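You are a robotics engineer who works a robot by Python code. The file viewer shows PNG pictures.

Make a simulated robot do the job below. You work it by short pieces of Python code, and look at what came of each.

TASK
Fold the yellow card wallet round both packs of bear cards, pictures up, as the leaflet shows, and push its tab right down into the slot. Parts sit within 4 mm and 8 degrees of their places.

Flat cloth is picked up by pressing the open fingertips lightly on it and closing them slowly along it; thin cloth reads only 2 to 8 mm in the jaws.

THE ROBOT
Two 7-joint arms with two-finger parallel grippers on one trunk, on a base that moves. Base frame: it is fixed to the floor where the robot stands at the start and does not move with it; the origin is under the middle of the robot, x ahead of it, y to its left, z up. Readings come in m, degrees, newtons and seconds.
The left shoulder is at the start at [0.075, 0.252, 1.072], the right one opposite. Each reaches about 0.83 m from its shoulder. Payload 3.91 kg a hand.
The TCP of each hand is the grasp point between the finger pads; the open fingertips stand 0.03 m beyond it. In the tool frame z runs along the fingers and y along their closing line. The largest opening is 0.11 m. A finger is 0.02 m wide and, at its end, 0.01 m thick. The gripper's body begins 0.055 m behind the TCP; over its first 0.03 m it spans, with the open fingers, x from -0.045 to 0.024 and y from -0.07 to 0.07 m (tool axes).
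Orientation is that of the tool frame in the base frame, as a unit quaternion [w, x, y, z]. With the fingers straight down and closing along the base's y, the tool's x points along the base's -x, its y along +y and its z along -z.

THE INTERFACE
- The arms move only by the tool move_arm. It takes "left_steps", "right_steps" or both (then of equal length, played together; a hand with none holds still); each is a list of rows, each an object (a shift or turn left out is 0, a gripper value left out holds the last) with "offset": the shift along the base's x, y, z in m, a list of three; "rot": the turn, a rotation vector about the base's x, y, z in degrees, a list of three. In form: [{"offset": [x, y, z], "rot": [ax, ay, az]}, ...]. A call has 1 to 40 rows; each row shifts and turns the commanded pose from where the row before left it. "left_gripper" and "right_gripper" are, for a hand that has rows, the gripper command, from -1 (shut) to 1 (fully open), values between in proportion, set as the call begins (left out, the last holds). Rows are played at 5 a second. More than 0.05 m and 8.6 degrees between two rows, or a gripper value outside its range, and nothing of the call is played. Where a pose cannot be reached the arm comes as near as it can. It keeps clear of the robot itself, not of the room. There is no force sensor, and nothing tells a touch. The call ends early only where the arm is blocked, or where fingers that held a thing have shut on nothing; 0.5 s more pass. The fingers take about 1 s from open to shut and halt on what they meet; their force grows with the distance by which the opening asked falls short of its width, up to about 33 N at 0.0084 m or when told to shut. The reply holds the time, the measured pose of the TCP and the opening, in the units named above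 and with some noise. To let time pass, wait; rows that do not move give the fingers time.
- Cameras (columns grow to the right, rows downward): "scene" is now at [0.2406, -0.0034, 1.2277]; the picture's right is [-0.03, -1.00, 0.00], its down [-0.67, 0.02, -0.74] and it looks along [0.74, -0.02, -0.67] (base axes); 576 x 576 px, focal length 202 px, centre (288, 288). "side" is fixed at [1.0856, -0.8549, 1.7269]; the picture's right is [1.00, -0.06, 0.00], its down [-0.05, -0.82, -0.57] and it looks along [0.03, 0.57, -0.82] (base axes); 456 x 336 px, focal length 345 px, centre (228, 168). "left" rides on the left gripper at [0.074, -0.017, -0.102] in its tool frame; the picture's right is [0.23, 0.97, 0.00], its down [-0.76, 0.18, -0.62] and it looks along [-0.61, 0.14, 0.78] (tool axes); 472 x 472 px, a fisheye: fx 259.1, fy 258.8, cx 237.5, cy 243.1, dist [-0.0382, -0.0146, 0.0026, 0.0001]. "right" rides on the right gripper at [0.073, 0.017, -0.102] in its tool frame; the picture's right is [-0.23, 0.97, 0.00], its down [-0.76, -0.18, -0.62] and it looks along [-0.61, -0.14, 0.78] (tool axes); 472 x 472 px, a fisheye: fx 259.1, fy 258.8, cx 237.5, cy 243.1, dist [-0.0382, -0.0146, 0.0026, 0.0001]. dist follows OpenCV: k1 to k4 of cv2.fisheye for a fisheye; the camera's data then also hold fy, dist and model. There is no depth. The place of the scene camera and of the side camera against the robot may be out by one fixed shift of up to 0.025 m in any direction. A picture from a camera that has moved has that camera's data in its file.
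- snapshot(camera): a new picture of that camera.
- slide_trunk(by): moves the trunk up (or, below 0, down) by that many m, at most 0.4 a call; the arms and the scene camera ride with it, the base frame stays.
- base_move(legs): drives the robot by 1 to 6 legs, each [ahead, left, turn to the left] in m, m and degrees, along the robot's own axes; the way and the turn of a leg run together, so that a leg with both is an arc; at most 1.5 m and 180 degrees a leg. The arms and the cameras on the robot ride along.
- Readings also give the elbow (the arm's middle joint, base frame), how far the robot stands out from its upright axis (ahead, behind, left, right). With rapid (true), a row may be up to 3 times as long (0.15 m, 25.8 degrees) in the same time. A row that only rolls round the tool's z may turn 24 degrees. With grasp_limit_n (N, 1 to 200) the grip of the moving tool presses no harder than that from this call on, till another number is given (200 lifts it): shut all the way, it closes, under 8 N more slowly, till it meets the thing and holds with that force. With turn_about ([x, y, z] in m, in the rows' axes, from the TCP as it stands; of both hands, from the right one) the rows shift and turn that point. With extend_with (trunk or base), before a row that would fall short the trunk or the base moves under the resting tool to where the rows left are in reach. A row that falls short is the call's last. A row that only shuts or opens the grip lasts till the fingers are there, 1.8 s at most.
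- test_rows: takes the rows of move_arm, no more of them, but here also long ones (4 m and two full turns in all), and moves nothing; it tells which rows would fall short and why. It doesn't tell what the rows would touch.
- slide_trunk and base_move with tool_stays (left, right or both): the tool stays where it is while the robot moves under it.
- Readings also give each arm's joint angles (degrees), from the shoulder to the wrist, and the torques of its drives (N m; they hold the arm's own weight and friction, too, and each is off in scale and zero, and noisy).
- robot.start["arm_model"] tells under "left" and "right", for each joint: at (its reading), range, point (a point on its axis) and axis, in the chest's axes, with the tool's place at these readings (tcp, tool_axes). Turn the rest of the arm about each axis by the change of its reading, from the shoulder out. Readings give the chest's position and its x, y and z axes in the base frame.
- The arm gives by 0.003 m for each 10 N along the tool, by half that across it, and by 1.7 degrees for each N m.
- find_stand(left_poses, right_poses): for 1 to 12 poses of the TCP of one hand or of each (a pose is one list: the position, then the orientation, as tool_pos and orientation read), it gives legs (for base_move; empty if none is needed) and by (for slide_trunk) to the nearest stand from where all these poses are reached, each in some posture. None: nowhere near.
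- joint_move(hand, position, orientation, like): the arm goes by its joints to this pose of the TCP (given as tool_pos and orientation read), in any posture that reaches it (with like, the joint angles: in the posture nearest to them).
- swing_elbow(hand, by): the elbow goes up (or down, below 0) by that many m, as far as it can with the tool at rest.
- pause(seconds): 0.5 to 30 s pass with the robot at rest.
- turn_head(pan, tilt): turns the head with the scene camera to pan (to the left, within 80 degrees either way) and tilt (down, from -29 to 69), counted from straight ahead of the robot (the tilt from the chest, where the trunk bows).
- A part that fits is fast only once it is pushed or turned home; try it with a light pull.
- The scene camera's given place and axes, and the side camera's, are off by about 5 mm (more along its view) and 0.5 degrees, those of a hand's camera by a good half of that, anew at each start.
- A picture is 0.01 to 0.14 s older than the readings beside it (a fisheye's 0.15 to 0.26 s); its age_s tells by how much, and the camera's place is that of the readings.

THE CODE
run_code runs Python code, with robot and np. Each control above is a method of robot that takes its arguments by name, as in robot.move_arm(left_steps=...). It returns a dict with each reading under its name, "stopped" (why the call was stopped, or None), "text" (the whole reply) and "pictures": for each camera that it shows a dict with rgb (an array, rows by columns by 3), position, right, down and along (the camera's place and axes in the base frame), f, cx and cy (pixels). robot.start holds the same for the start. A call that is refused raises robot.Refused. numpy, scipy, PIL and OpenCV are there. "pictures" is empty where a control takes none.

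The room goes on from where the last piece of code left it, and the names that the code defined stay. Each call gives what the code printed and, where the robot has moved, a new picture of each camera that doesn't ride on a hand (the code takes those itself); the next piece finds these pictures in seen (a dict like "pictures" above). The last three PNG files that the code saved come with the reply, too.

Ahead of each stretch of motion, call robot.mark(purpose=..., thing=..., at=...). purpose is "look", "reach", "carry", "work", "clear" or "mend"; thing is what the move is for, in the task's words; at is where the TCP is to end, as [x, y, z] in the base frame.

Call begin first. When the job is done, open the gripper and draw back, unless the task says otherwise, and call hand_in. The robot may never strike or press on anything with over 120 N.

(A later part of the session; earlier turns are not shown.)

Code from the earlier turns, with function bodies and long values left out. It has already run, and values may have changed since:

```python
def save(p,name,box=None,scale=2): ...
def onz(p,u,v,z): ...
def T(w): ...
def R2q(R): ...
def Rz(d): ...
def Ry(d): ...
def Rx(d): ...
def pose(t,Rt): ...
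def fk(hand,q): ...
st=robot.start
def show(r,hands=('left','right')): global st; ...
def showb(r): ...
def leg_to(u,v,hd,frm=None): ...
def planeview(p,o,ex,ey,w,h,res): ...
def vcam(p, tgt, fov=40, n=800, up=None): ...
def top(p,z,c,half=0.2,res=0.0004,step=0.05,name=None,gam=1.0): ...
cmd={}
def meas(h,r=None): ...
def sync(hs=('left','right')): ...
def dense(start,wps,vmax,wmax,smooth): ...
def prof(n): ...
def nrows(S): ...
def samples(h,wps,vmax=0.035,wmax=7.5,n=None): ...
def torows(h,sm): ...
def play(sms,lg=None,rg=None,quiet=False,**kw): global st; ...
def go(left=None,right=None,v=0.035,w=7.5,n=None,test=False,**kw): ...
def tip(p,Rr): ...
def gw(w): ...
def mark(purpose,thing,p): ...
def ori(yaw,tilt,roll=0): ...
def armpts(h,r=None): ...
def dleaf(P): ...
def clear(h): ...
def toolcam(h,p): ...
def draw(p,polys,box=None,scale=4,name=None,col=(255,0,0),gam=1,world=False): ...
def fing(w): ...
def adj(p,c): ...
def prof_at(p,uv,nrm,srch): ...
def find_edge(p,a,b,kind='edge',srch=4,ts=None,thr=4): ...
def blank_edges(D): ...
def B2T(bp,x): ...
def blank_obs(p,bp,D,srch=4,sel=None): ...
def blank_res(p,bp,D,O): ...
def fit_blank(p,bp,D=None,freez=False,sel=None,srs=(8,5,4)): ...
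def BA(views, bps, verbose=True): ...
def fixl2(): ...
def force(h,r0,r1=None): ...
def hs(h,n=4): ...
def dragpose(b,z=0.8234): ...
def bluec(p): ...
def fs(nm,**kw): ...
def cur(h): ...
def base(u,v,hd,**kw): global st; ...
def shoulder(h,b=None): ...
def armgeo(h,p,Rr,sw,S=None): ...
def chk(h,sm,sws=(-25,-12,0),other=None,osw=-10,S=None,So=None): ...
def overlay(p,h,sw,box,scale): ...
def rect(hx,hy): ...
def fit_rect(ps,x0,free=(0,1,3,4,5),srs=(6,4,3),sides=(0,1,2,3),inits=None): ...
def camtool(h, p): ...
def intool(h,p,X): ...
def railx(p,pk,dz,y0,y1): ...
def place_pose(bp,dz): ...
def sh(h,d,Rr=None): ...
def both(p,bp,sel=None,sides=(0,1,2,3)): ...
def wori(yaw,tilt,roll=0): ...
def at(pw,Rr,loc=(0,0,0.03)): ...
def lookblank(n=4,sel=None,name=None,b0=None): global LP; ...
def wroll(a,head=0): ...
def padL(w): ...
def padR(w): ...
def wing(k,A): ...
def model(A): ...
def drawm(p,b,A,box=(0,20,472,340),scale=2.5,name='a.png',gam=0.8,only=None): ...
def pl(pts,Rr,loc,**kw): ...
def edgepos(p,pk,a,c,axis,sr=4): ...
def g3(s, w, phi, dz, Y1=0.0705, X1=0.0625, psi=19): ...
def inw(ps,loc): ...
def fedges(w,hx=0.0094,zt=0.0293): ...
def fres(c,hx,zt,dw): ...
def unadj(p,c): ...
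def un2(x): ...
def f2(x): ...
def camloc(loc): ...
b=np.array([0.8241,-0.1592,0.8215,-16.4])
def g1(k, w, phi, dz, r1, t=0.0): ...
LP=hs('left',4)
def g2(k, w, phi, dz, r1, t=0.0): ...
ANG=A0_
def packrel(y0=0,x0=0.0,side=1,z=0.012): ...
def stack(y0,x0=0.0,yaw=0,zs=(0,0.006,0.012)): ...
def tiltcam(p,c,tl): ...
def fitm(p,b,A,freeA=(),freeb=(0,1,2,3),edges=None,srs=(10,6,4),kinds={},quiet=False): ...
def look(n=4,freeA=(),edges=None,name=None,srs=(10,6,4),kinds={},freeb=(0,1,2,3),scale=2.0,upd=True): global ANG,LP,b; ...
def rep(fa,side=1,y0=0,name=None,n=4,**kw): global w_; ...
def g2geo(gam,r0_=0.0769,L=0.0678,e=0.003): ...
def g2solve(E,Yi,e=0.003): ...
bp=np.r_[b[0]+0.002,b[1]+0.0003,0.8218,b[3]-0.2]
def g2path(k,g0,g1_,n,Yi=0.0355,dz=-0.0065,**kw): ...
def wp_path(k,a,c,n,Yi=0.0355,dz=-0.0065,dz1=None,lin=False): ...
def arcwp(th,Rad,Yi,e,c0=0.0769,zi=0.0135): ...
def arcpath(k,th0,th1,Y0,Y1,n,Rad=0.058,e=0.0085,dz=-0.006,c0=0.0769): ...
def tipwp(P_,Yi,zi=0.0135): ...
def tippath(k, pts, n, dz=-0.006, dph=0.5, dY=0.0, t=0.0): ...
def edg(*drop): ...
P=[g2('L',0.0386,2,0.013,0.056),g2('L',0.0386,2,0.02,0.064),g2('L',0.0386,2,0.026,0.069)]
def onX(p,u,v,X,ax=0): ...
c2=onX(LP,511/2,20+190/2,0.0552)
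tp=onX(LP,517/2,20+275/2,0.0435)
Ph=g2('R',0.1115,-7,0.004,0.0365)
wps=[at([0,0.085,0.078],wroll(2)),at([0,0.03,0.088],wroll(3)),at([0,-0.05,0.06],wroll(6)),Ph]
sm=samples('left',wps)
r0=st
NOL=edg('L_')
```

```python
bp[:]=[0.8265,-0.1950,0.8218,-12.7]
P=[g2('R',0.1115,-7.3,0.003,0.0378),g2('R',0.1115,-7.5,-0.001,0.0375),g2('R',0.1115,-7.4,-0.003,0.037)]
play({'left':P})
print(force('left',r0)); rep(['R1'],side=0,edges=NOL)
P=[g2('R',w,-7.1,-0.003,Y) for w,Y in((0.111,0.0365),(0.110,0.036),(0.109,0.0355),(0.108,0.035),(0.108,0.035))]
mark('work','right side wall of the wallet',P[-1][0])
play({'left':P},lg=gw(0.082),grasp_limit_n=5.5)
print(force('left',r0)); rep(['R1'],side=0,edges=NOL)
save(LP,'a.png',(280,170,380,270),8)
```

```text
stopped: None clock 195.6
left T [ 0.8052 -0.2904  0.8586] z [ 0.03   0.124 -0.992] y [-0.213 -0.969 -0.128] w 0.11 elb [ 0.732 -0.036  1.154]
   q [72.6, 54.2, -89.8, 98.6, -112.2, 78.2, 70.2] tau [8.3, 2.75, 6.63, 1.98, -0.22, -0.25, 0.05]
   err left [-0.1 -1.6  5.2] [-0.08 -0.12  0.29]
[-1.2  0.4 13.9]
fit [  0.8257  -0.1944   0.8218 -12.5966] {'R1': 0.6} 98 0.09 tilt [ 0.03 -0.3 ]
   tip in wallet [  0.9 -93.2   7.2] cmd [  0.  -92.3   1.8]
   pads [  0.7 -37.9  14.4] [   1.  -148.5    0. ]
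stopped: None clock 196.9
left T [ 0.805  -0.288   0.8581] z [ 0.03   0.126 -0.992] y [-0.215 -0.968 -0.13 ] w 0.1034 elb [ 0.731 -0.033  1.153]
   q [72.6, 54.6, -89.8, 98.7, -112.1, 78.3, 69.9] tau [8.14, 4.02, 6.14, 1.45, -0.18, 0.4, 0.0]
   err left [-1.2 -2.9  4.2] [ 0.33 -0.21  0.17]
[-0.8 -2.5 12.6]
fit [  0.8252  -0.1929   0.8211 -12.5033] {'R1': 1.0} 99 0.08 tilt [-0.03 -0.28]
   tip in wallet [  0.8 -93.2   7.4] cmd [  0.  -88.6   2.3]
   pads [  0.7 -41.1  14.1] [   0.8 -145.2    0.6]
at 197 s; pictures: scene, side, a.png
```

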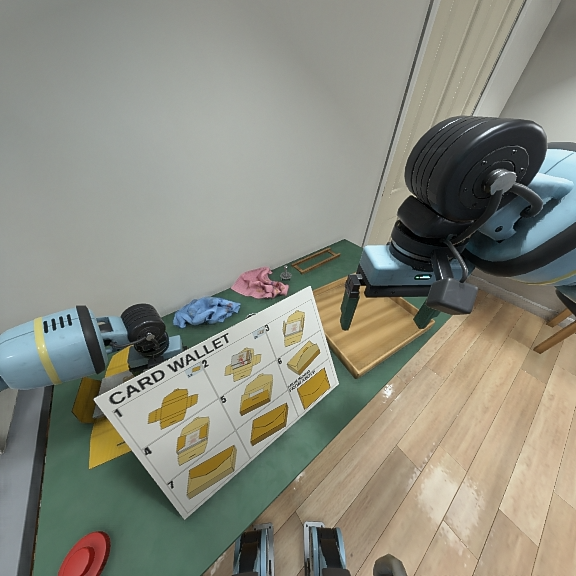

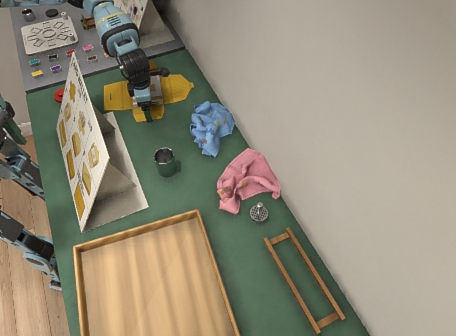

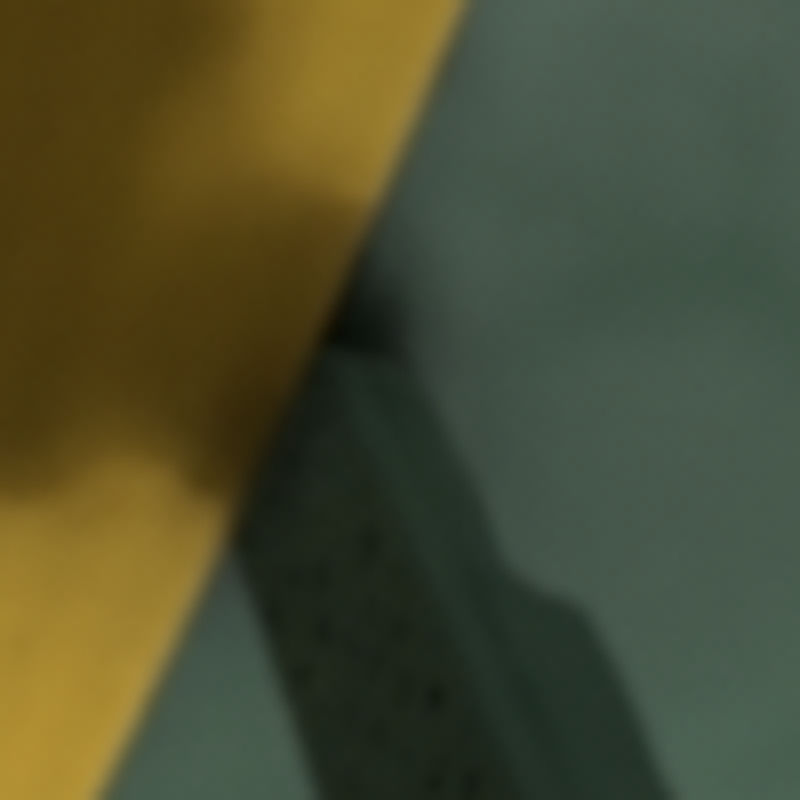

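```python
phs=[-6.8,-6.5,-6.15,-5.75,-5.3,-4.7,-3.9,-2.9,-1.7,-0.4,0.8,1.8]
P=[]
for ph in phs:
    t=(ph+7.1)/8.9; P.append(g2('R',0.108-0.0045*t*t,ph,-0.003-0.002*min(1,2*t),0.035))
play({'left':P})
print(force('left',r0)); ANG['R2']=20; rep(['R1','R2'],side=0,edges=NOL,name='a.png',srs=(24,12,6,4))
```

```text
stopped: None clock 202.0
left T [ 0.8057 -0.2802  0.866 ] z [-0.    -0.008 -1.   ] y [-0.217 -0.976  0.008] w 0.0818 elb [ 0.72  -0.001  1.162]
   q [70.9, 60.1, -87.2, 101.3, -108.7, 71.1, 65.8] tau [6.65, 3.03, 6.24, 1.08, 0.26, -0.9, 0.02]
   err left [-1.9 -1.5  5.3] [ 1.28 -0.37  0.16]
[-1.1  3.6 18.9]
fit [  0.8257  -0.1914   0.8222 -12.6394] {'R1': 1.4, 'R2': 1.7} 94 0.09 tilt [ 0.47 -0.28]
   tip in wallet [  0.2 -90.4  14.5] cmd [  0.  -86.7   8.9]
   pads [  0.1 -48.7  14.3] [   0.4 -132.1   14.6]
at 202 s; pictures: scene, side, a.png
```

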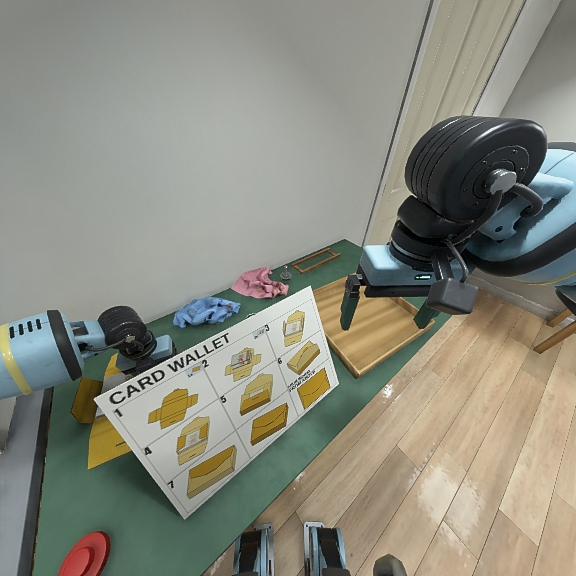

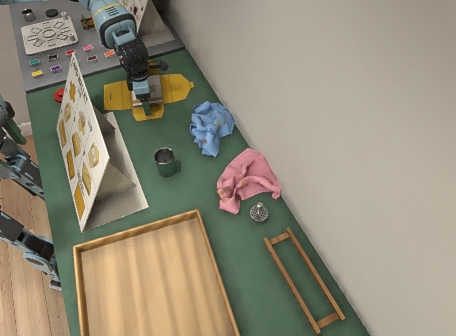

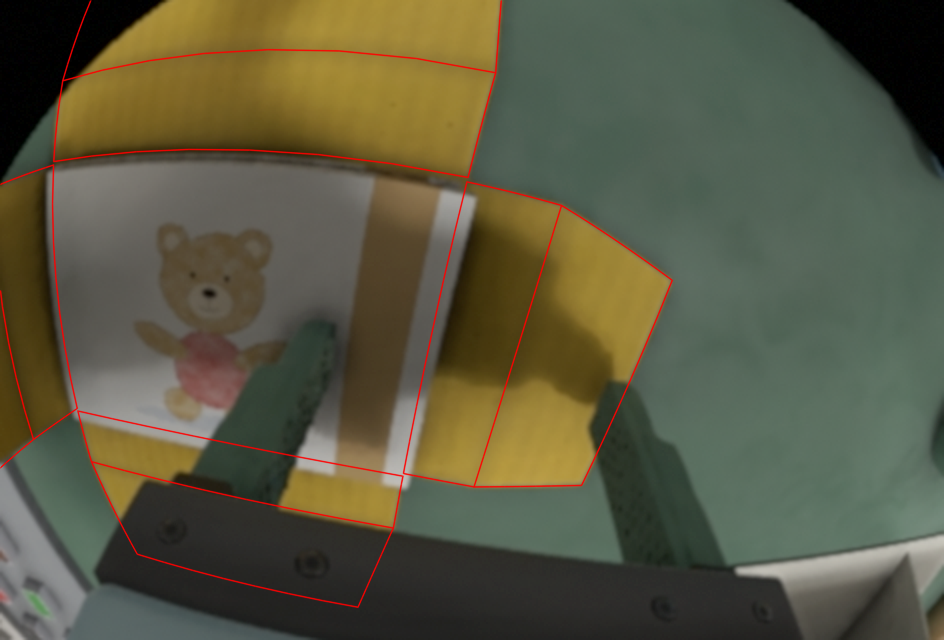

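```python
bp[:]=[0.8268,-0.1915,0.8218,-12.7]
P=[g2('R',0.1115,ph,-0.004,Y) for ph,Y in((1,0.0350),(0,0.0355),(-1,0.036),(-2,0.036),(-3,0.036))]
mark('mend','top pack of bear cards and right side wall',P[-1][0])
play({'left':P},lg=1,grasp_limit_n=12)
print(force('left',r0)); ANG['R1']=0.3; ANG['R2']=1; rep(['R2'],side=-1,edges=NOL,name='a.png',srs=(10,6,4))
rep(['R1','R2'],side=0,edges=NOL,srs=(6,4),n=8)
save(LP,'b.png',(240,100,400,280),5)
```

```text
stopped: None clock 203.3
left T [ 0.8056 -0.2836  0.8618] z [ 0.012  0.067 -0.998] y [-0.22  -0.973 -0.068] w 0.1098 elb [ 0.725 -0.014  1.158]
   q [71.6, 57.1, -88.2, 100.0, -110.7, 75.3, 68.0] tau [8.48, 2.04, 6.13, 2.2, 0.31, -0.69, 0.17]
   err left [-0.7 -1.1  5. ] [ 0.93 -0.05 -0.05]
[ 0.2  2.6 15.1]
fit [  0.8262  -0.1912   0.8229 -12.6926] {'R2': 2.2} 95 0.12 tilt [-0.66 -0.65]
   tip in wallet [  0.1 -92.3  10.5] cmd [  0.  -91.7   5.1]
   pads [ -0.1 -36.7  13.7] [   0.2 -147.9    7.4]
   pack Y [ nan -3.1] X [1.8 1.2]
fit [  0.8261  -0.1912   0.8227 -12.6764] {'R1': 2.1, 'R2': 0.0} 94 0.09 tilt [-0.86 -0.67]
   tip in wallet [  0.1 -92.3  11.1] cmd [  0.  -91.7   5.1]
   pads [ -0.  -36.7  14.1] [   0.2 -147.9    8.1]
at 203 s; pictures: scene, side, a.png, b.png
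```

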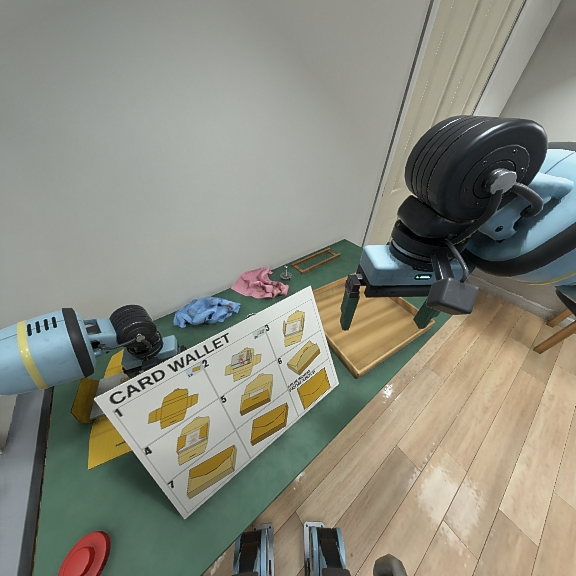

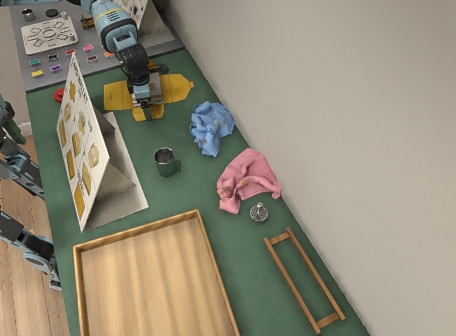

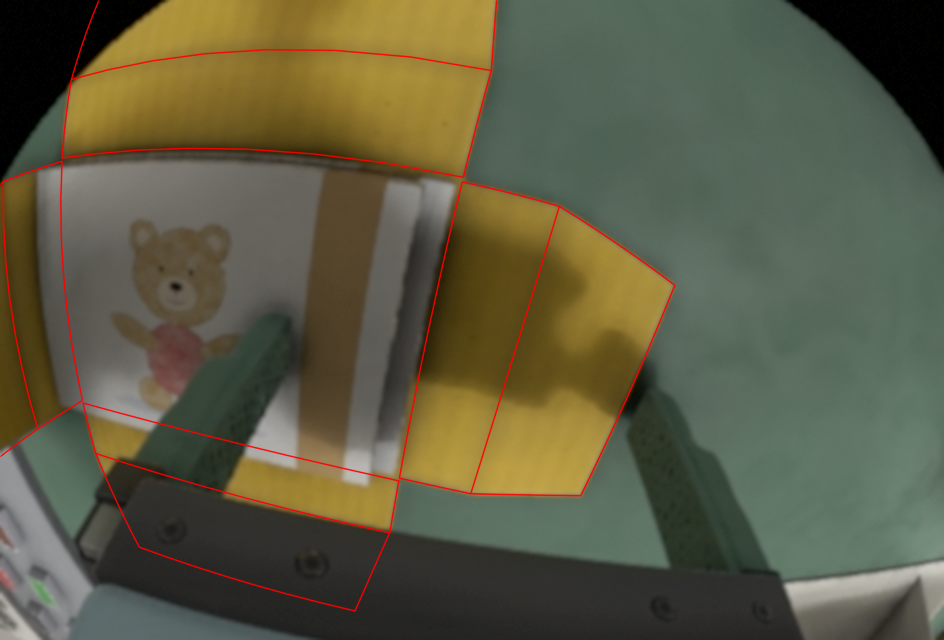

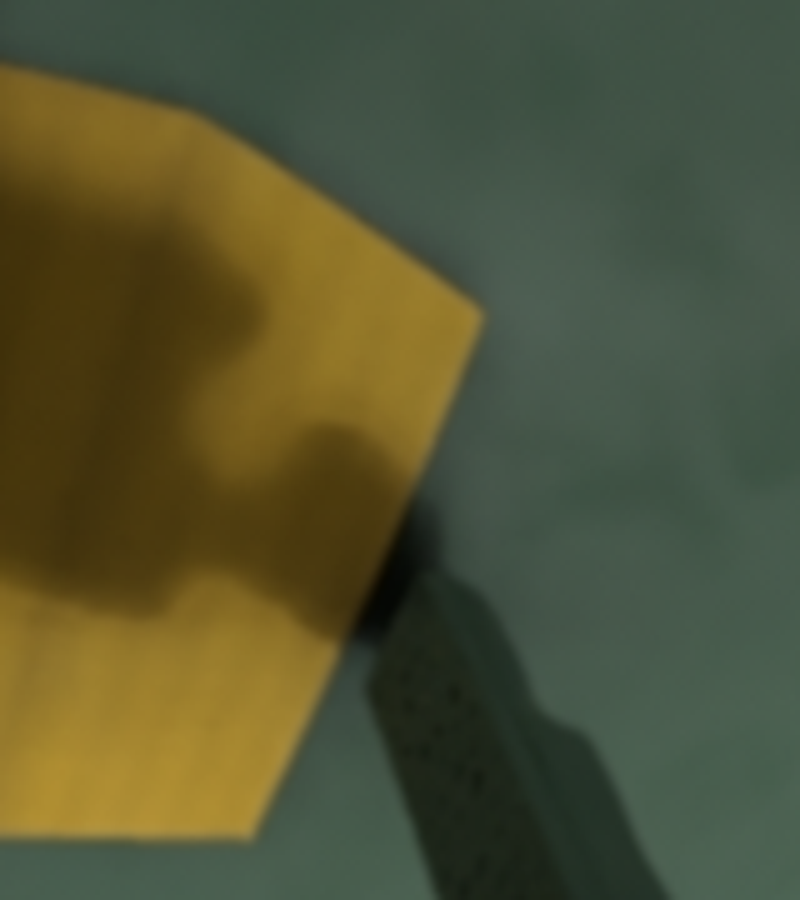

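```python
mark('work','right side wall of the wallet',g2('R',0.104,2,-0.005,0.035)[0])
play({'left':[g2('R',0.1115,ph,dz,Y) for ph,dz,Y in((-5,-0.0035,0.036),(-6.8,-0.003,0.036),(-7.4,-0.003,0.036))]},quiet=True)
play({'left':[g2('R',w,-7.1,-0.003,Y) for w,Y in((0.111,0.036),(0.110,0.0355),(0.109,0.0355),(0.108,0.035),(0.108,0.035))]},lg=gw(0.082),grasp_limit_n=6.5)
P=[]
for ph in [-6.6,-5.8,-4.5,-2.8,-1,0.8,2.3]:
    t=(ph+7.1)/9.4; P.append(g2('R',0.108-0.005*t*t,ph,-0.003-0.002*min(1,2*t),0.035))
play({'left':P})
print(force('left',r0)); ANG['R2']=20; rep(['R1','R2'],side=0,edges=NOL,name='a.png',srs=(24,12,6,4))
```

```text
stopped: None clock 205.1
left T [ 0.8044 -0.2845  0.8578] z [ 0.033  0.128 -0.991] y [-0.215 -0.968 -0.132] w 0.1028 elb [ 0.728 -0.029  1.153]
   q [72.0, 55.2, -89.2, 99.1, -112.4, 78.4, 69.6] tau [7.84, 4.38, 6.17, 1.47, -0.06, 0.36, -0.03]
   err left [-2.1 -2.9  3.9] [ 0.4  -0.35  0.16]
stopped: None clock 207.0
left T [ 0.8067 -0.2765  0.8666] z [-0.004 -0.032 -0.999] y [-0.221 -0.975  0.032] w 0.0915 elb [0.719 0.004 1.163]
   q [70.1, 61.2, -86.2, 101.9, -108.2, 70.0, 64.7] tau [7.25, 4.06, 5.55, 1.1, -0.25, 0.37, 0.11]
   err left [-1.4 -1.8  5.4] [ 0.39 -0.29 -0.06]
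[-1.  -1.  15.4]
fit [  0.8275  -0.1853   0.8225 -12.737 ] {'R1': 10.7, 'R2': 11.3} 96 0.14 tilt [-0.02 -0.6 ]
   tip in wallet [  0.2 -95.3  16.1] cmd [ -0.  -86.5   9.5]
   pads [  0.2 -48.8  14.7] [   0.2 -141.9   17.4]
at 207 s; pictures: scene, side, a.png
```

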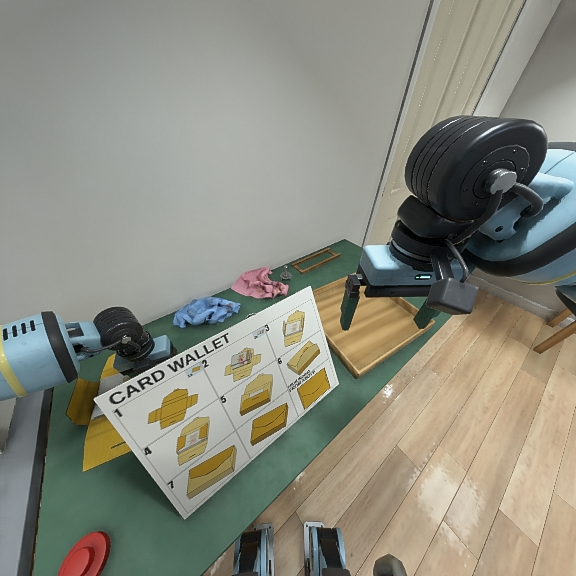

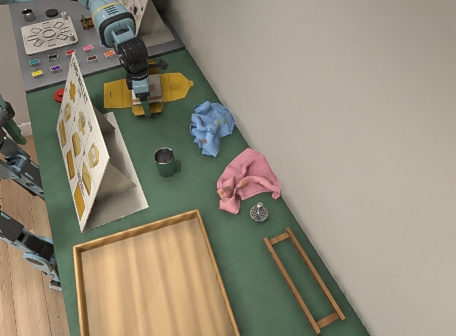

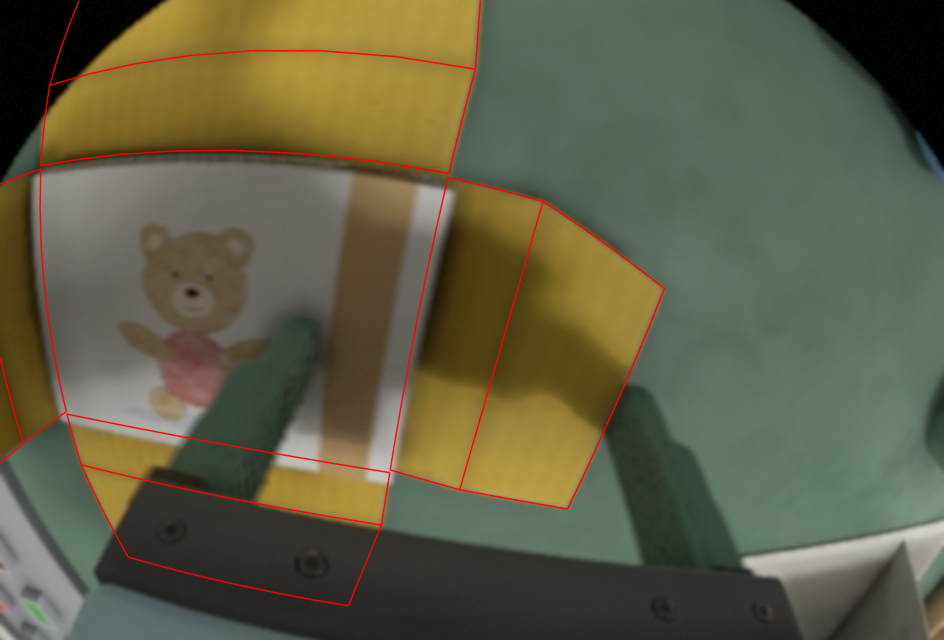

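```python
st['left_gripper_width']=0.0818
rep(['R1','R2'],side=-1,y0=-0.015,edges=NOL,name='a.png',srs=(24,12,6,4))
```

```text
fit [  0.828   -0.1832   0.8226 -12.7394] {'R1': 10.4, 'R2': 11.4} 93 0.1 tilt [ 0.01 -0.45]
   tip in wallet [  0.2 -97.5  15.8] cmd [ -0.  -86.5   9.5]
   pads [  0.2 -55.8  14.6] [   0.2 -139.2   16.9]
   pack Y [  nan -18.4] X [2.  1.9]
at 207 s; pictures: a.png
```

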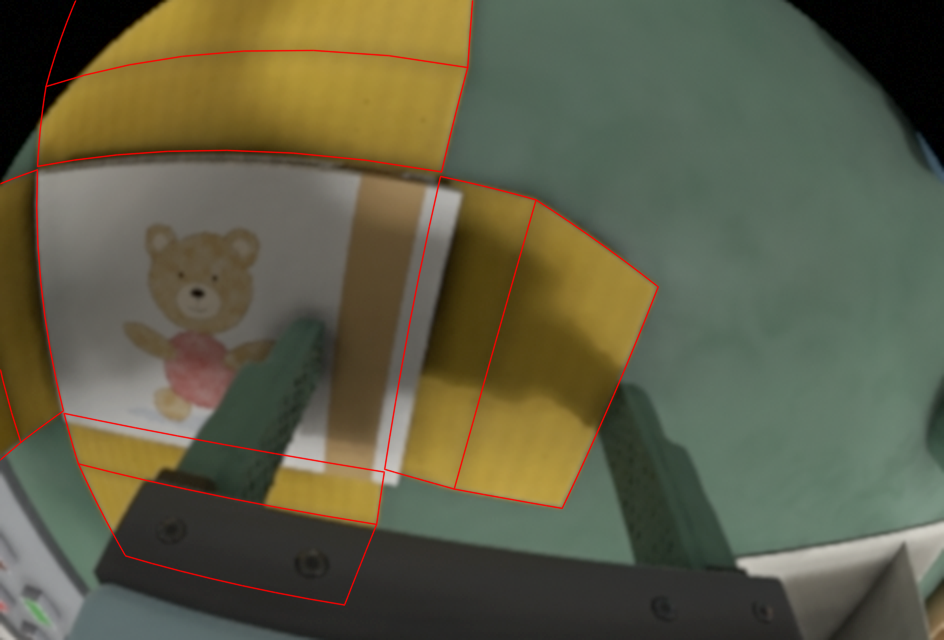

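```python
print(inw(cmd['left'],(0,0,0.03)))
bp[:]=[0.8287,-0.1835,0.8218,-12.7]
print(inw(cmd['left'],(0,0,0.03)))
P=[g2('R',0.089-0.0055*min(1,1.5*t),2.3+14.2*t,-0.0055,0.050-0.001*t) for t in np.arange(1,6)/5]
play({'left':P})
print(force('left',r0)); ANG['R1']=21;ANG['R2']=26; rep(['R1','R2'],side=0,edges=NOL,name='a.png',srs=(24,12,6,4))
```

```text
[ -0.  -86.5   9.5]
[ -0.1 -94.7   9.5]
stopped: None clock 208.8
left T [ 0.8089 -0.2655  0.8783] z [-0.053 -0.266 -0.963] y [-0.212 -0.939  0.271] w 0.0816 elb [0.701 0.046 1.177]
   q [66.1, 69.0, -82.4, 102.9, -97.8, 56.8, 53.5] tau [4.72, 4.96, 5.33, 0.6, -0.66, 0.09, -0.01]
   err left [-2.1 -3.5  6.5] [ 0.69 -0.55  0.07]
[-2.7  1.6 19.3]
fit [  0.8283  -0.1802   0.82   -12.7999] {'R1': 1.4, 'R2': -0.9} 94 0.09 tilt [1.35 0.26]
   tip in wallet [  0.3 -93.9  26.9] cmd [  0.  -89.   21.2]
   pads [  0.2 -53.5  16.6] [   0.3 -134.2   37.1]
at 209 s; pictures: scene, side, a.png
```

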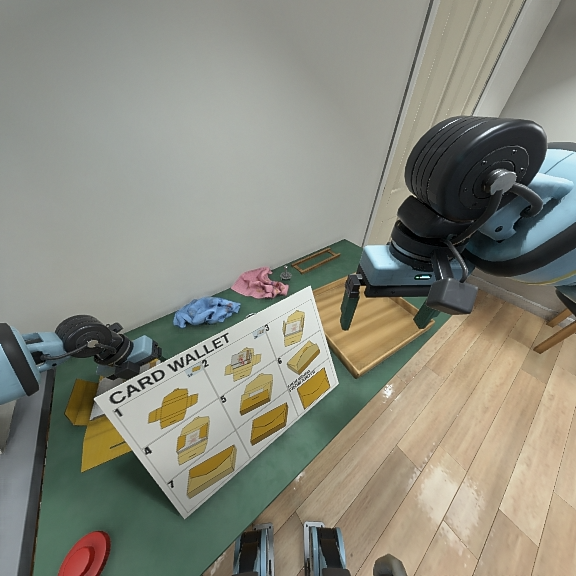

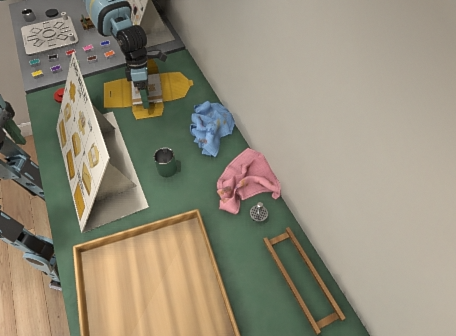

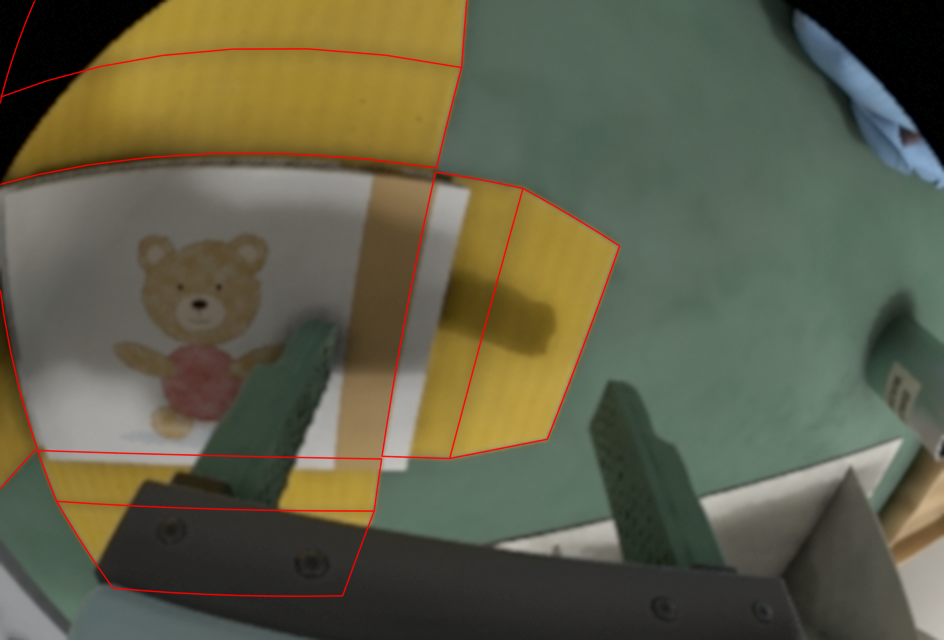

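```python
bp[:]=[0.8292,-0.1805,0.8218,-12.75]
print(inw(cmd['left'],(0,0,0.03)))
P=[g2('R',w,ph,-0.005,Y) for w,ph,Y in((0.098,12,0.0435),(0.1115,7,0.036),(0.1115,2,0.0355),(0.1115,-2,0.0355),(0.1115,-4,0.0355))]
mark('mend','top pack of bear cards and right side wall',P[-1][0])
play({'left':P},lg=1,grasp_limit_n=12)
print(force('left',r0)); ANG['R1']=0.3; ANG['R2']=0; rep(['R1'],side=0,edges=NOL,srs=(10,6,4))
def packs(side,yt=0.0,yl=0.0,sr=4):
    o=[]
    for z,y0 in((0.012,yt),(0.006,yl)):
        o.append([round(1000*(edgepos(LP,b,[x,y0+side*0.074,z],[x+0.03,y0+side*0.074,z],1,sr)-side*0.074),1) for x in(-0.045,0.015)])
    print('   top Y',o[0],'lower Y',o[1])
packs(-1,0.004,-0.002)
draw(LP,stack(0.004,0.0015,zs=(0.012,))+stack(-0.002,0.001,zs=(0.006,))+[B2T(b,np.array(model(ANG)['R_c1']))],(120,80,300,290),5,'a.png',gam=0.8)
save(LP,'b.png',(120,80,300,290),5)
```

```text
[  0.3 -92.1  21.2]
stopped: None clock 210.0
left T [ 0.8088 -0.2724  0.8606] z [ 0.024  0.087 -0.996] y [-0.216 -0.972 -0.09 ] w 0.1098 elb [ 0.723 -0.011  1.159]
   q [71.9, 58.0, -89.3, 100.0, -111.1, 75.2, 67.6] tau [7.61, 2.68, 5.78, 1.91, 0.5, -0.47, 0.18]
   err left [ 0.2 -1.   5.8] [ 1.06 -0.54  0.21]
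[ 0.8  1.3 15.8]
fit [  0.8287  -0.1798   0.8221 -12.9351] {'R1': 0.6} 93 0.07 tilt [-1.37 -0.58]
   tip in wallet [  2.  -92.3  10.6] cmd [  0.  -91.1   3.1]
   pads [  1.7 -36.8  14.1] [   2.4 -147.9    7.2]
   top Y [np.float64(6.2), np.float64(5.9)] lower Y [np.float64(-1.1), np.float64(-1.5)]
at 210 s; pictures: scene, side, a.png, b.png
```

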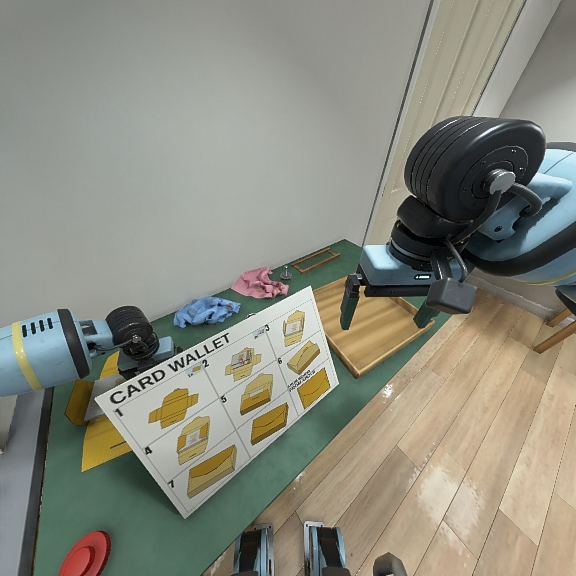

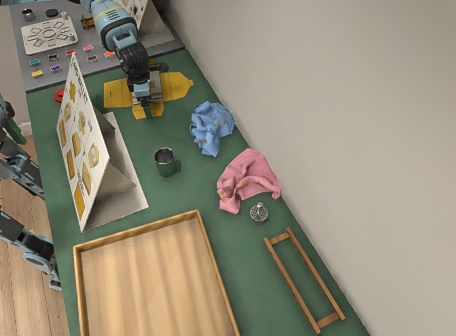

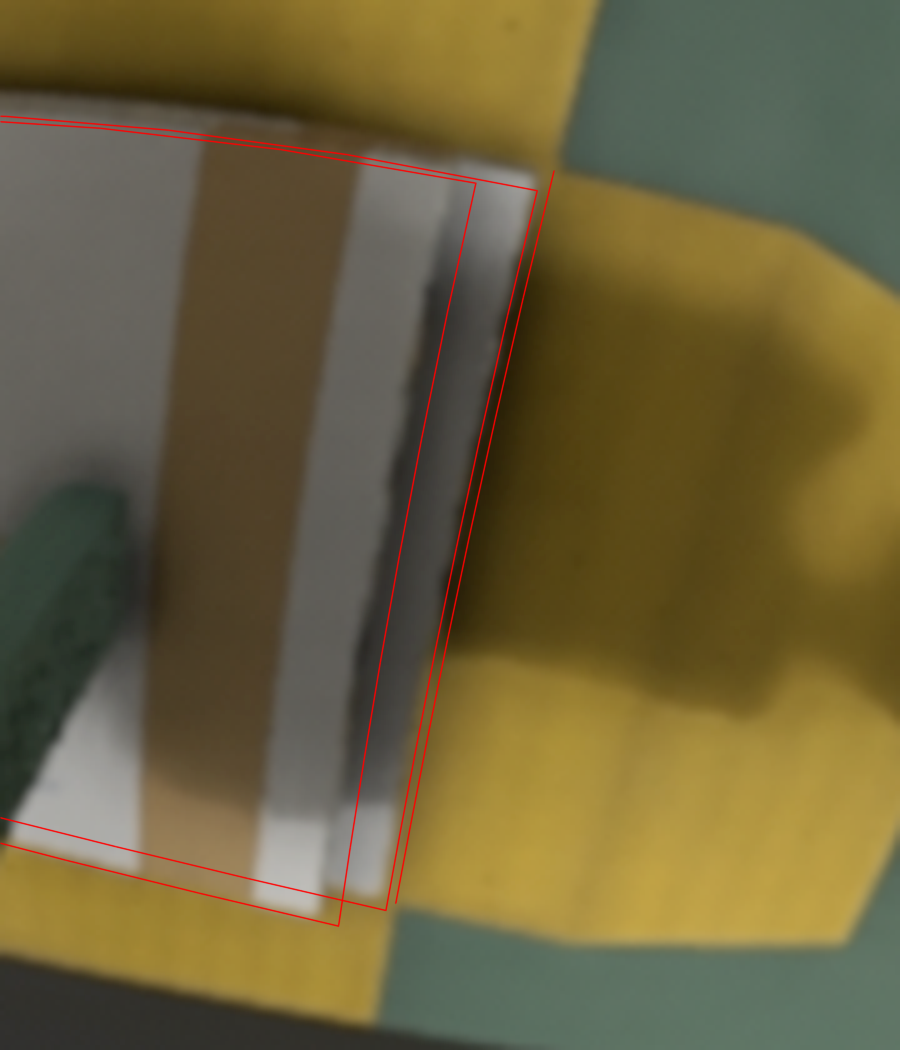

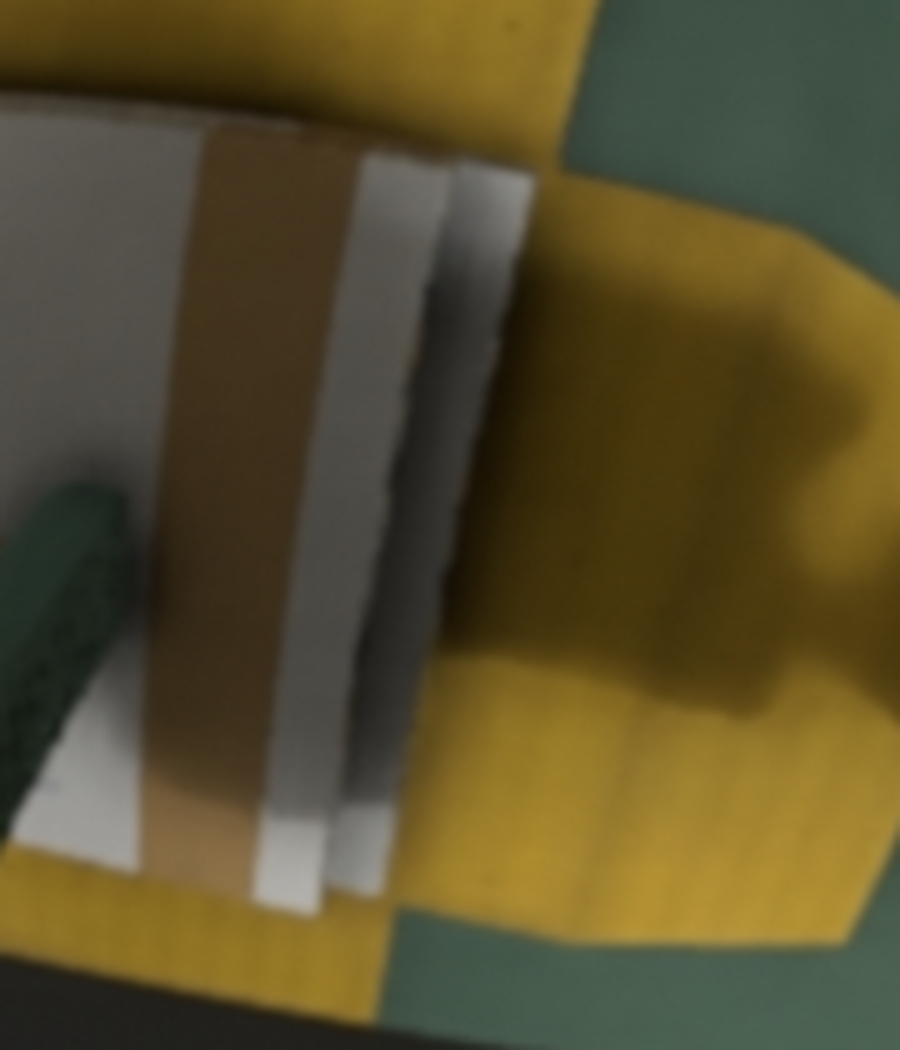

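```python
mark('work','right side wall of the wallet',g2('R',0.104,2,-0.005,0.035)[0])
TT=-0.002
play({'left':[g2('R',0.1115,ph,dz,Y,TT) for ph,dz,Y in((-5,-0.006,0.035),(-6,-0.0075,0.034),(-6.2,-0.008,0.0335))]},quiet=True)
play({'left':[g2('R',w,-6.0,-0.008,Y,TT) for w,Y in((0.111,0.033),(0.110,0.0325),(0.109,0.0325),(0.108,0.0325))]},lg=gw(0.070),grasp_limit_n=7)
print(force('left',r0))
P=[]
for ph in [-5.5,-4.7,-3.4,-1.7,0.1,1.9,3.5]:
    t=(ph+6)/9.5; P.append(g2('R',0.108-0.005*t*t,ph,-0.008-0.001*min(1,2*t),0.0325,TT))
play({'left':P})
print(force('left',r0)); ANG['R2']=20; rep(['R1','R2'],side=0,edges=NOL,name='a.png',srs=(24,12,6,4))
```

```text
stopped: None clock 211.7
left T [ 0.8066 -0.2731  0.8585] z [ 0.038  0.116 -0.993] y [-0.222 -0.967 -0.121] w 0.1071 elb [ 0.727 -0.016  1.158]
   q [71.9, 57.3, -89.9, 100.1, -112.5, 76.7, 68.5] tau [3.45, 4.27, 2.26, 1.59, 1.14, 0.22, 0.29]
   err left [-0.9 -5.9  8.5] [ 0.8  -0.84 -0.26]
[ 3.7 -3.  21.8]
stopped: None clock 214.0
left T [ 0.8095 -0.2605  0.8669] z [ 0.001 -0.03  -1.   ] y [-0.215 -0.976  0.029] w 0.0851 elb [0.714 0.016 1.167]
   q [70.0, 63.4, -87.1, 102.4, -108.0, 68.7, 63.6] tau [4.07, 1.92, 4.44, 2.15, 0.89, -1.38, 0.23]
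   err left [ 0.3 -0.4  8.4] [ 1.71 -0.84  0.34]
[ 1.1  6.2 24.6]
fit [  0.8269  -0.1796   0.8222 -12.6979] {'R1': 2.1, 'R2': 1.0} 92 0.07 tilt [ 0.16 -0.25]
   tip in wallet [ -0.4 -83.2  15.4] cmd [ -2.  -83.9   6.8]
   pads [ -0.5 -39.8  14.2] [  -0.2 -126.5   16.6]
at 214 s; pictures: scene, side, a.png
```

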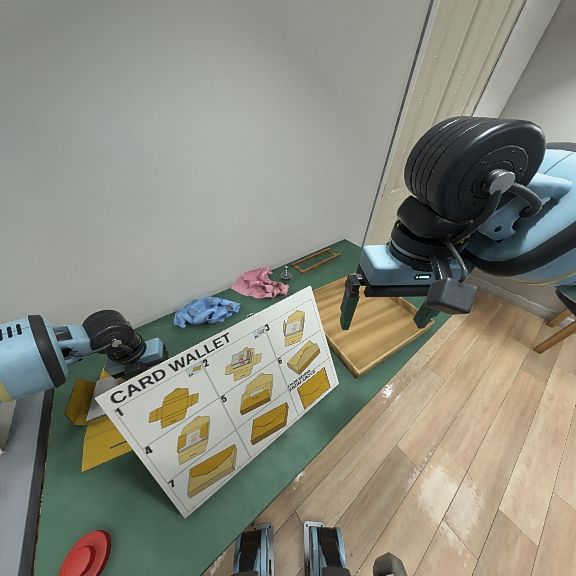

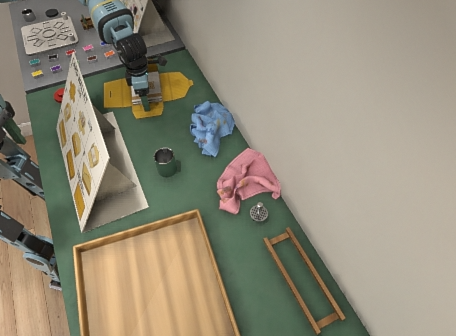

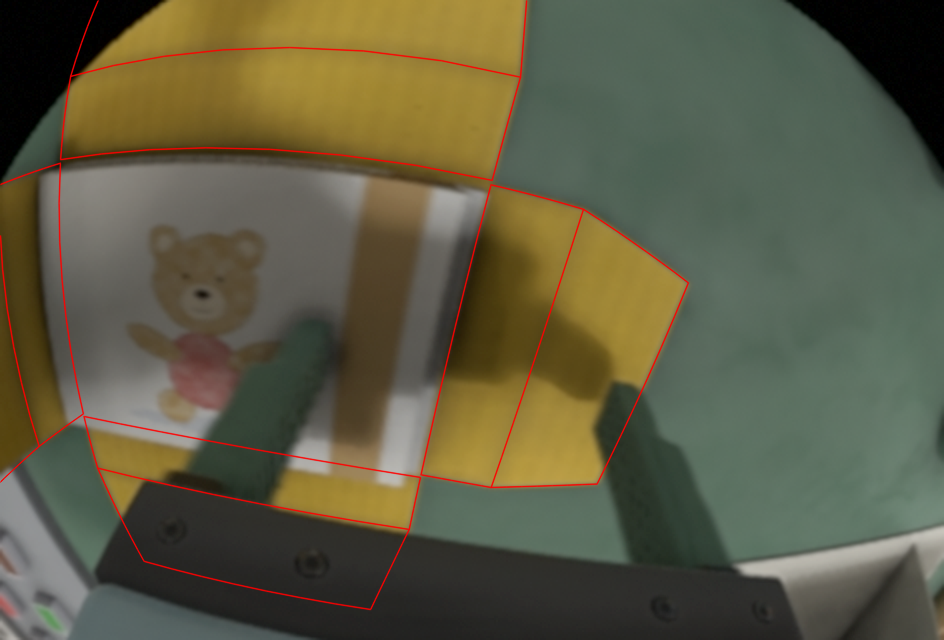

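```python
mark('mend','right side wall of the wallet',g1('R',0.056,-2,0.004,0.084)[0])
c0=inw(cmd['left'],(0,0,0.03)); print(c0)
play({'left':[g2('R',0.0716,2,-0.006,0.044,-0.003),g2('R',0.0716,1,-0.004,0.040,-0.003),g2('R',0.0716,0,-0.001,0.040,-0.003),g2('R',0.0716,0,0.006,0.041,-0.002)]},quiet=True)
go(left=[g1('R',0.056,-1,0.021,0.055),g1('R',0.056,-2,0.018,0.083),g1('R',0.056,-2,0.004,0.084)],n=5,lg=gw(0.0545),grasp_limit_n=200)
r0=st
ANG['R1']=0.3; ANG['R2']=0; rep(['R1'],side=0,edges=NOL,srs=(10,6,4),name='a.png'); packs(-1,0.002,-0.0015)
```

```text
[ -2.  -83.9   6.8]
stopped: None clock 217.9
left T [ 0.7998 -0.3013  0.8536] z [ 0.01   0.032 -0.999] y [-0.217 -0.976 -0.034] w 0.0544 elb [ 0.727 -0.027  1.151]
   q [70.2, 55.1, -87.5, 99.2, -111.3, 73.7, 69.1] tau [12.2, 3.28, 10.31, 2.95, 0.08, -0.02, 0.06]
   err left [-2.3 -0.8 -0.9] [-0.09 -0.14  0.21]
fit [  0.8282  -0.1786   0.8206 -12.7762] {'R1': 3.4} 79 0.08 tilt [-0.18 -0.42]
   tip in wallet [  -1.1 -124.     3.4] cmd [  -0.  -122.     2.7]
   pads [ -1.2 -96.    4.2] [  -1.  -152.     2.5]
   top Y [np.float64(3.4), np.float64(3.1)] lower Y [np.float64(0.6), np.float64(-3.1)]
at 218 s; pictures: scene, side, a.png
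```

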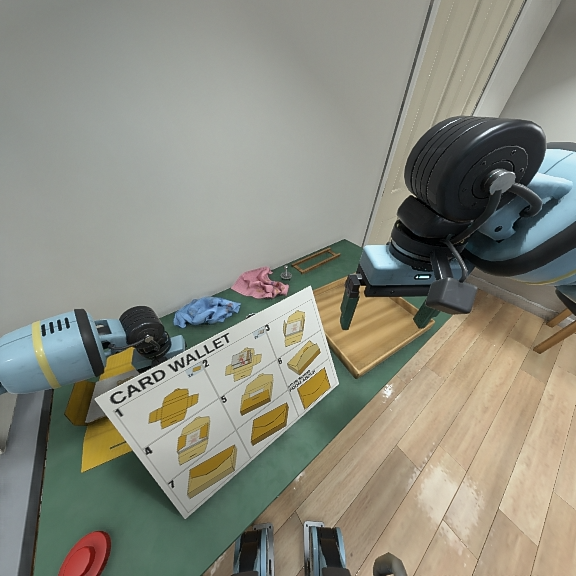

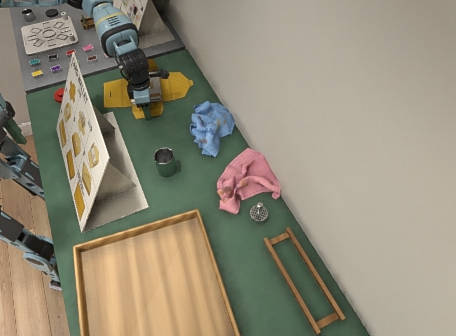

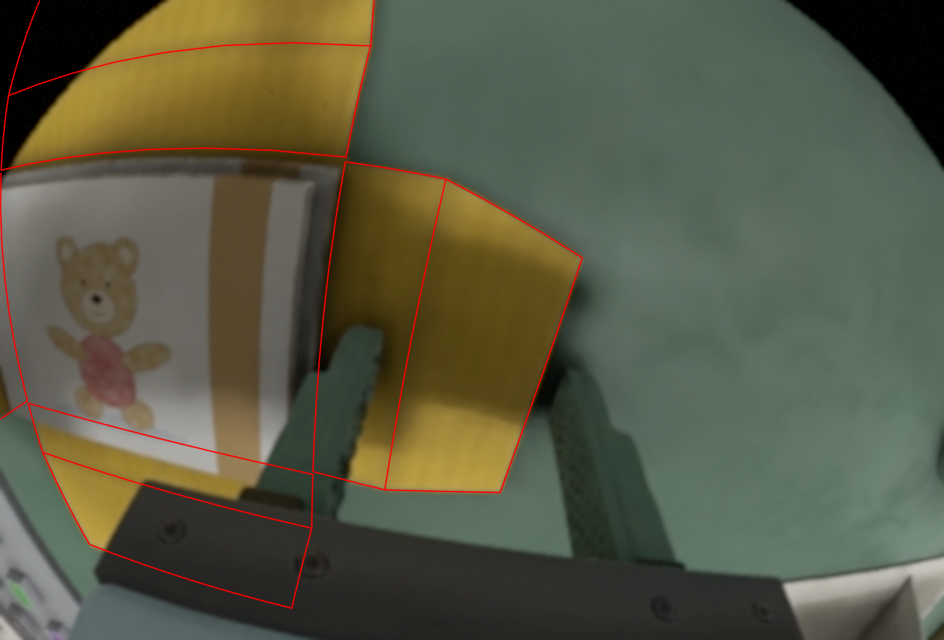

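```python
bp[:]=[0.8290,-0.1786,0.8218,-12.75]
def g1w(th,r1,c2=0.1047,L=0.0402):
    E=np.array([c2+L*np.cos(np.radians(th))-r1,L*np.sin(np.radians(th))-0.0017]); return np.linalg.norm(E)-0.01,np.degrees(np.arctan2(E[1],E[0]))
mark('work','right side wall of the wallet',g1('R',0.053,12,-0.007,0.08)[0])
play({'left':[g1('R',0.056,-2.2,dz,r) for dz,r in((0.003,0.0803),(-0.001,0.080),(-0.0045,0.080))]})
print(force('left',r0)); rep(['R2'],side=0,edges=NOL,srs=(10,6,4),n=2)
play({'left':[g1('R',w,-2.1,-0.0045,r) for w,r in((0.055,0.0795),(0.054,0.079),(0.054,0.0785),(0.054,0.0785))]},lg=gw(0.028),grasp_limit_n=7.9)
print(force('left',r0)); ANG['R1']=0; rep(['R2'],side=0,edges=NOL,srs=(10,6,4),n=2)
P=[]
for th in [1,2.5,5,9,13.5,18,22]:
    w,ph=g1w(th,0.081); P.append(g1('R',w,ph+0.3,-0.0045-0.003*min(1,th/9),0.0785))
play({'left':P})
print(force('left',r0)); ANG['R2']=20; rep(['R2'],side=0,edges=NOL,name='a.png',srs=(24,12,6,4))
```

```text
stopped: None clock 218.7
left T [ 0.8016 -0.2951  0.8512] z [ 0.011  0.028 -1.   ] y [-0.217 -0.976 -0.03 ] w 0.0544 elb [ 0.723 -0.022  1.15 ]
   q [69.5, 55.8, -87.4, 98.8, -111.3, 72.7, 68.1] tau [7.84, 1.98, 6.5, 0.89, -0.48, -0.35, 0.03]
   err left [-1.2 -0.3  5.4] [-0.54 -0.14  0.21]
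[-2.8  1.1 15. ]
fit [  0.828   -0.1808   0.8213 -12.7095] {'R2': -2.3} 90 0.12 tilt [-0.44 -0.11]
   tip in wallet [  -0.8 -117.9    0.9] cmd [  -0. -118.   -6.]
   pads [ -0.9 -89.9   1.5] [  -0.7 -145.9    0.3]
stopped: None clock 219.6
left T [ 0.8012 -0.2967  0.8522] z [ 0.008  0.027 -1.   ] y [-0.221 -0.975 -0.028] w 0.0512 elb [ 0.723 -0.022  1.15 ]
   q [69.5, 55.9, -87.3, 99.0, -111.2, 72.7, 68.0] tau [7.04, 5.46, 4.91, 0.33, -0.72, 1.17, 0.01]
   err left [-2.1 -4.4  6.3] [-0.52 -0.01 -0.02]
[-2.3 -5.7 12.6]
fit [  0.8273  -0.1806   0.8219 -12.9168] {'R2': 2.0} 87 0.07 tilt [-0.03 -0.32]
   tip in wallet [  -0.7 -118.9   -0.3] cmd [   0.  -115.5   -5.9]
   pads [ -0.8 -92.5   0.4] [  -0.6 -145.3   -1. ]
stopped: None clock 221.9
left T [ 0.8031 -0.287   0.8579] z [-0.043 -0.213 -0.976] y [-0.215 -0.952  0.218] w 0.0498 elb [0.709 0.023 1.156]
   q [65.3, 63.6, -83.2, 100.9, -103.2, 58.8, 58.7] tau [5.79, 5.83, 5.05, 0.5, -0.84, 0.72, -0.03]
   err left [-2.3 -3.8  6.4] [ 0.02 -0.3   0.07]
[-2.4 -2.4 15.3]
fit [  0.8278  -0.1774   0.8215 -12.8048] {'R2': 21.9} 88 0.12 tilt [-0.01 -0.47]
   tip in wallet [  -0.5 -117.4    7.5] cmd [  -0.  -113.8    0.4]
   pads [ -0.5 -92.3   1.9] [  -0.6 -142.4   13.2]
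at 222 s; pictures: scene, side, a.png
```

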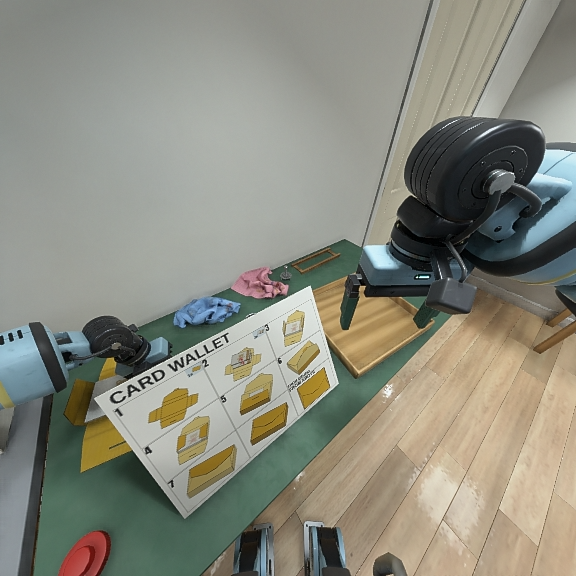

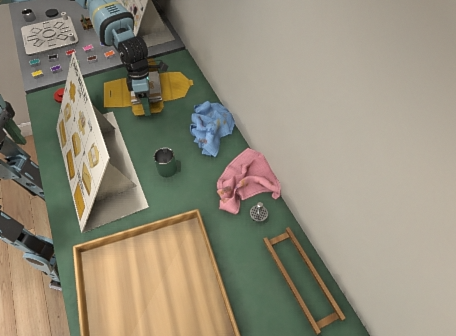

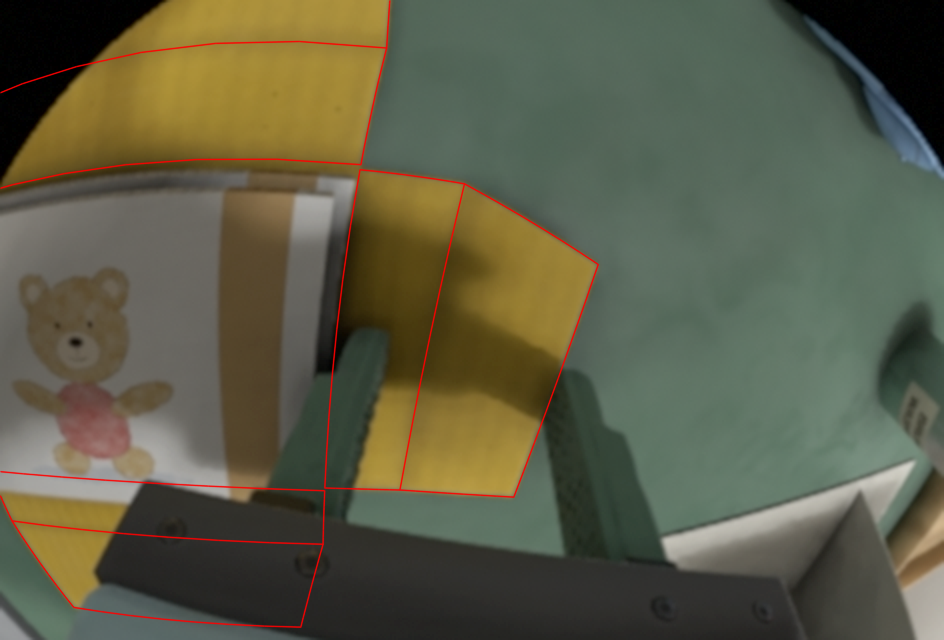

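```python
P=[]
for th in 22+40*prof(7):
    w,ph=g1w(th,0.082); P.append(g1('R',w+0.001,ph+0.3,-0.0078,0.0785))
mark('work','right side wall of the wallet',P[-1][0])
play({'left':P})
print(force('left',r0)); ANG['R2']=60; rep(['R2'],side=0,edges=NOL,name='a.png',srs=(24,12,6,4))
```

```text
stopped: None clock 224.1
left T [ 0.8082 -0.2648  0.8636] z [-0.138 -0.633 -0.762] y [-0.173 -0.742  0.648] w 0.0419 elb [0.679 0.07  1.164]
   q [51.0, 72.2, -73.6, 95.0, -63.3, 38.9, 16.7] tau [3.55, 7.46, 3.38, -0.7, -1.87, 0.41, -0.02]
   err left [-2.2 -3.9  5.9] [-1.05 -0.19 -0.02]
[-2.1 -5.8 16.3]
fit [  0.8283  -0.179    0.8206 -13.0812] {'R2': 66.5} 64 0.24 tilt [ 0.19 -0.2 ]
   tip in wallet [   0.2 -106.7   21. ] cmd [  -0.  -103.4   12.7]
   pads [  0.3 -90.1   7. ] [   0.1 -123.4   35. ]
at 224 s; pictures: scene, side, a.png
```

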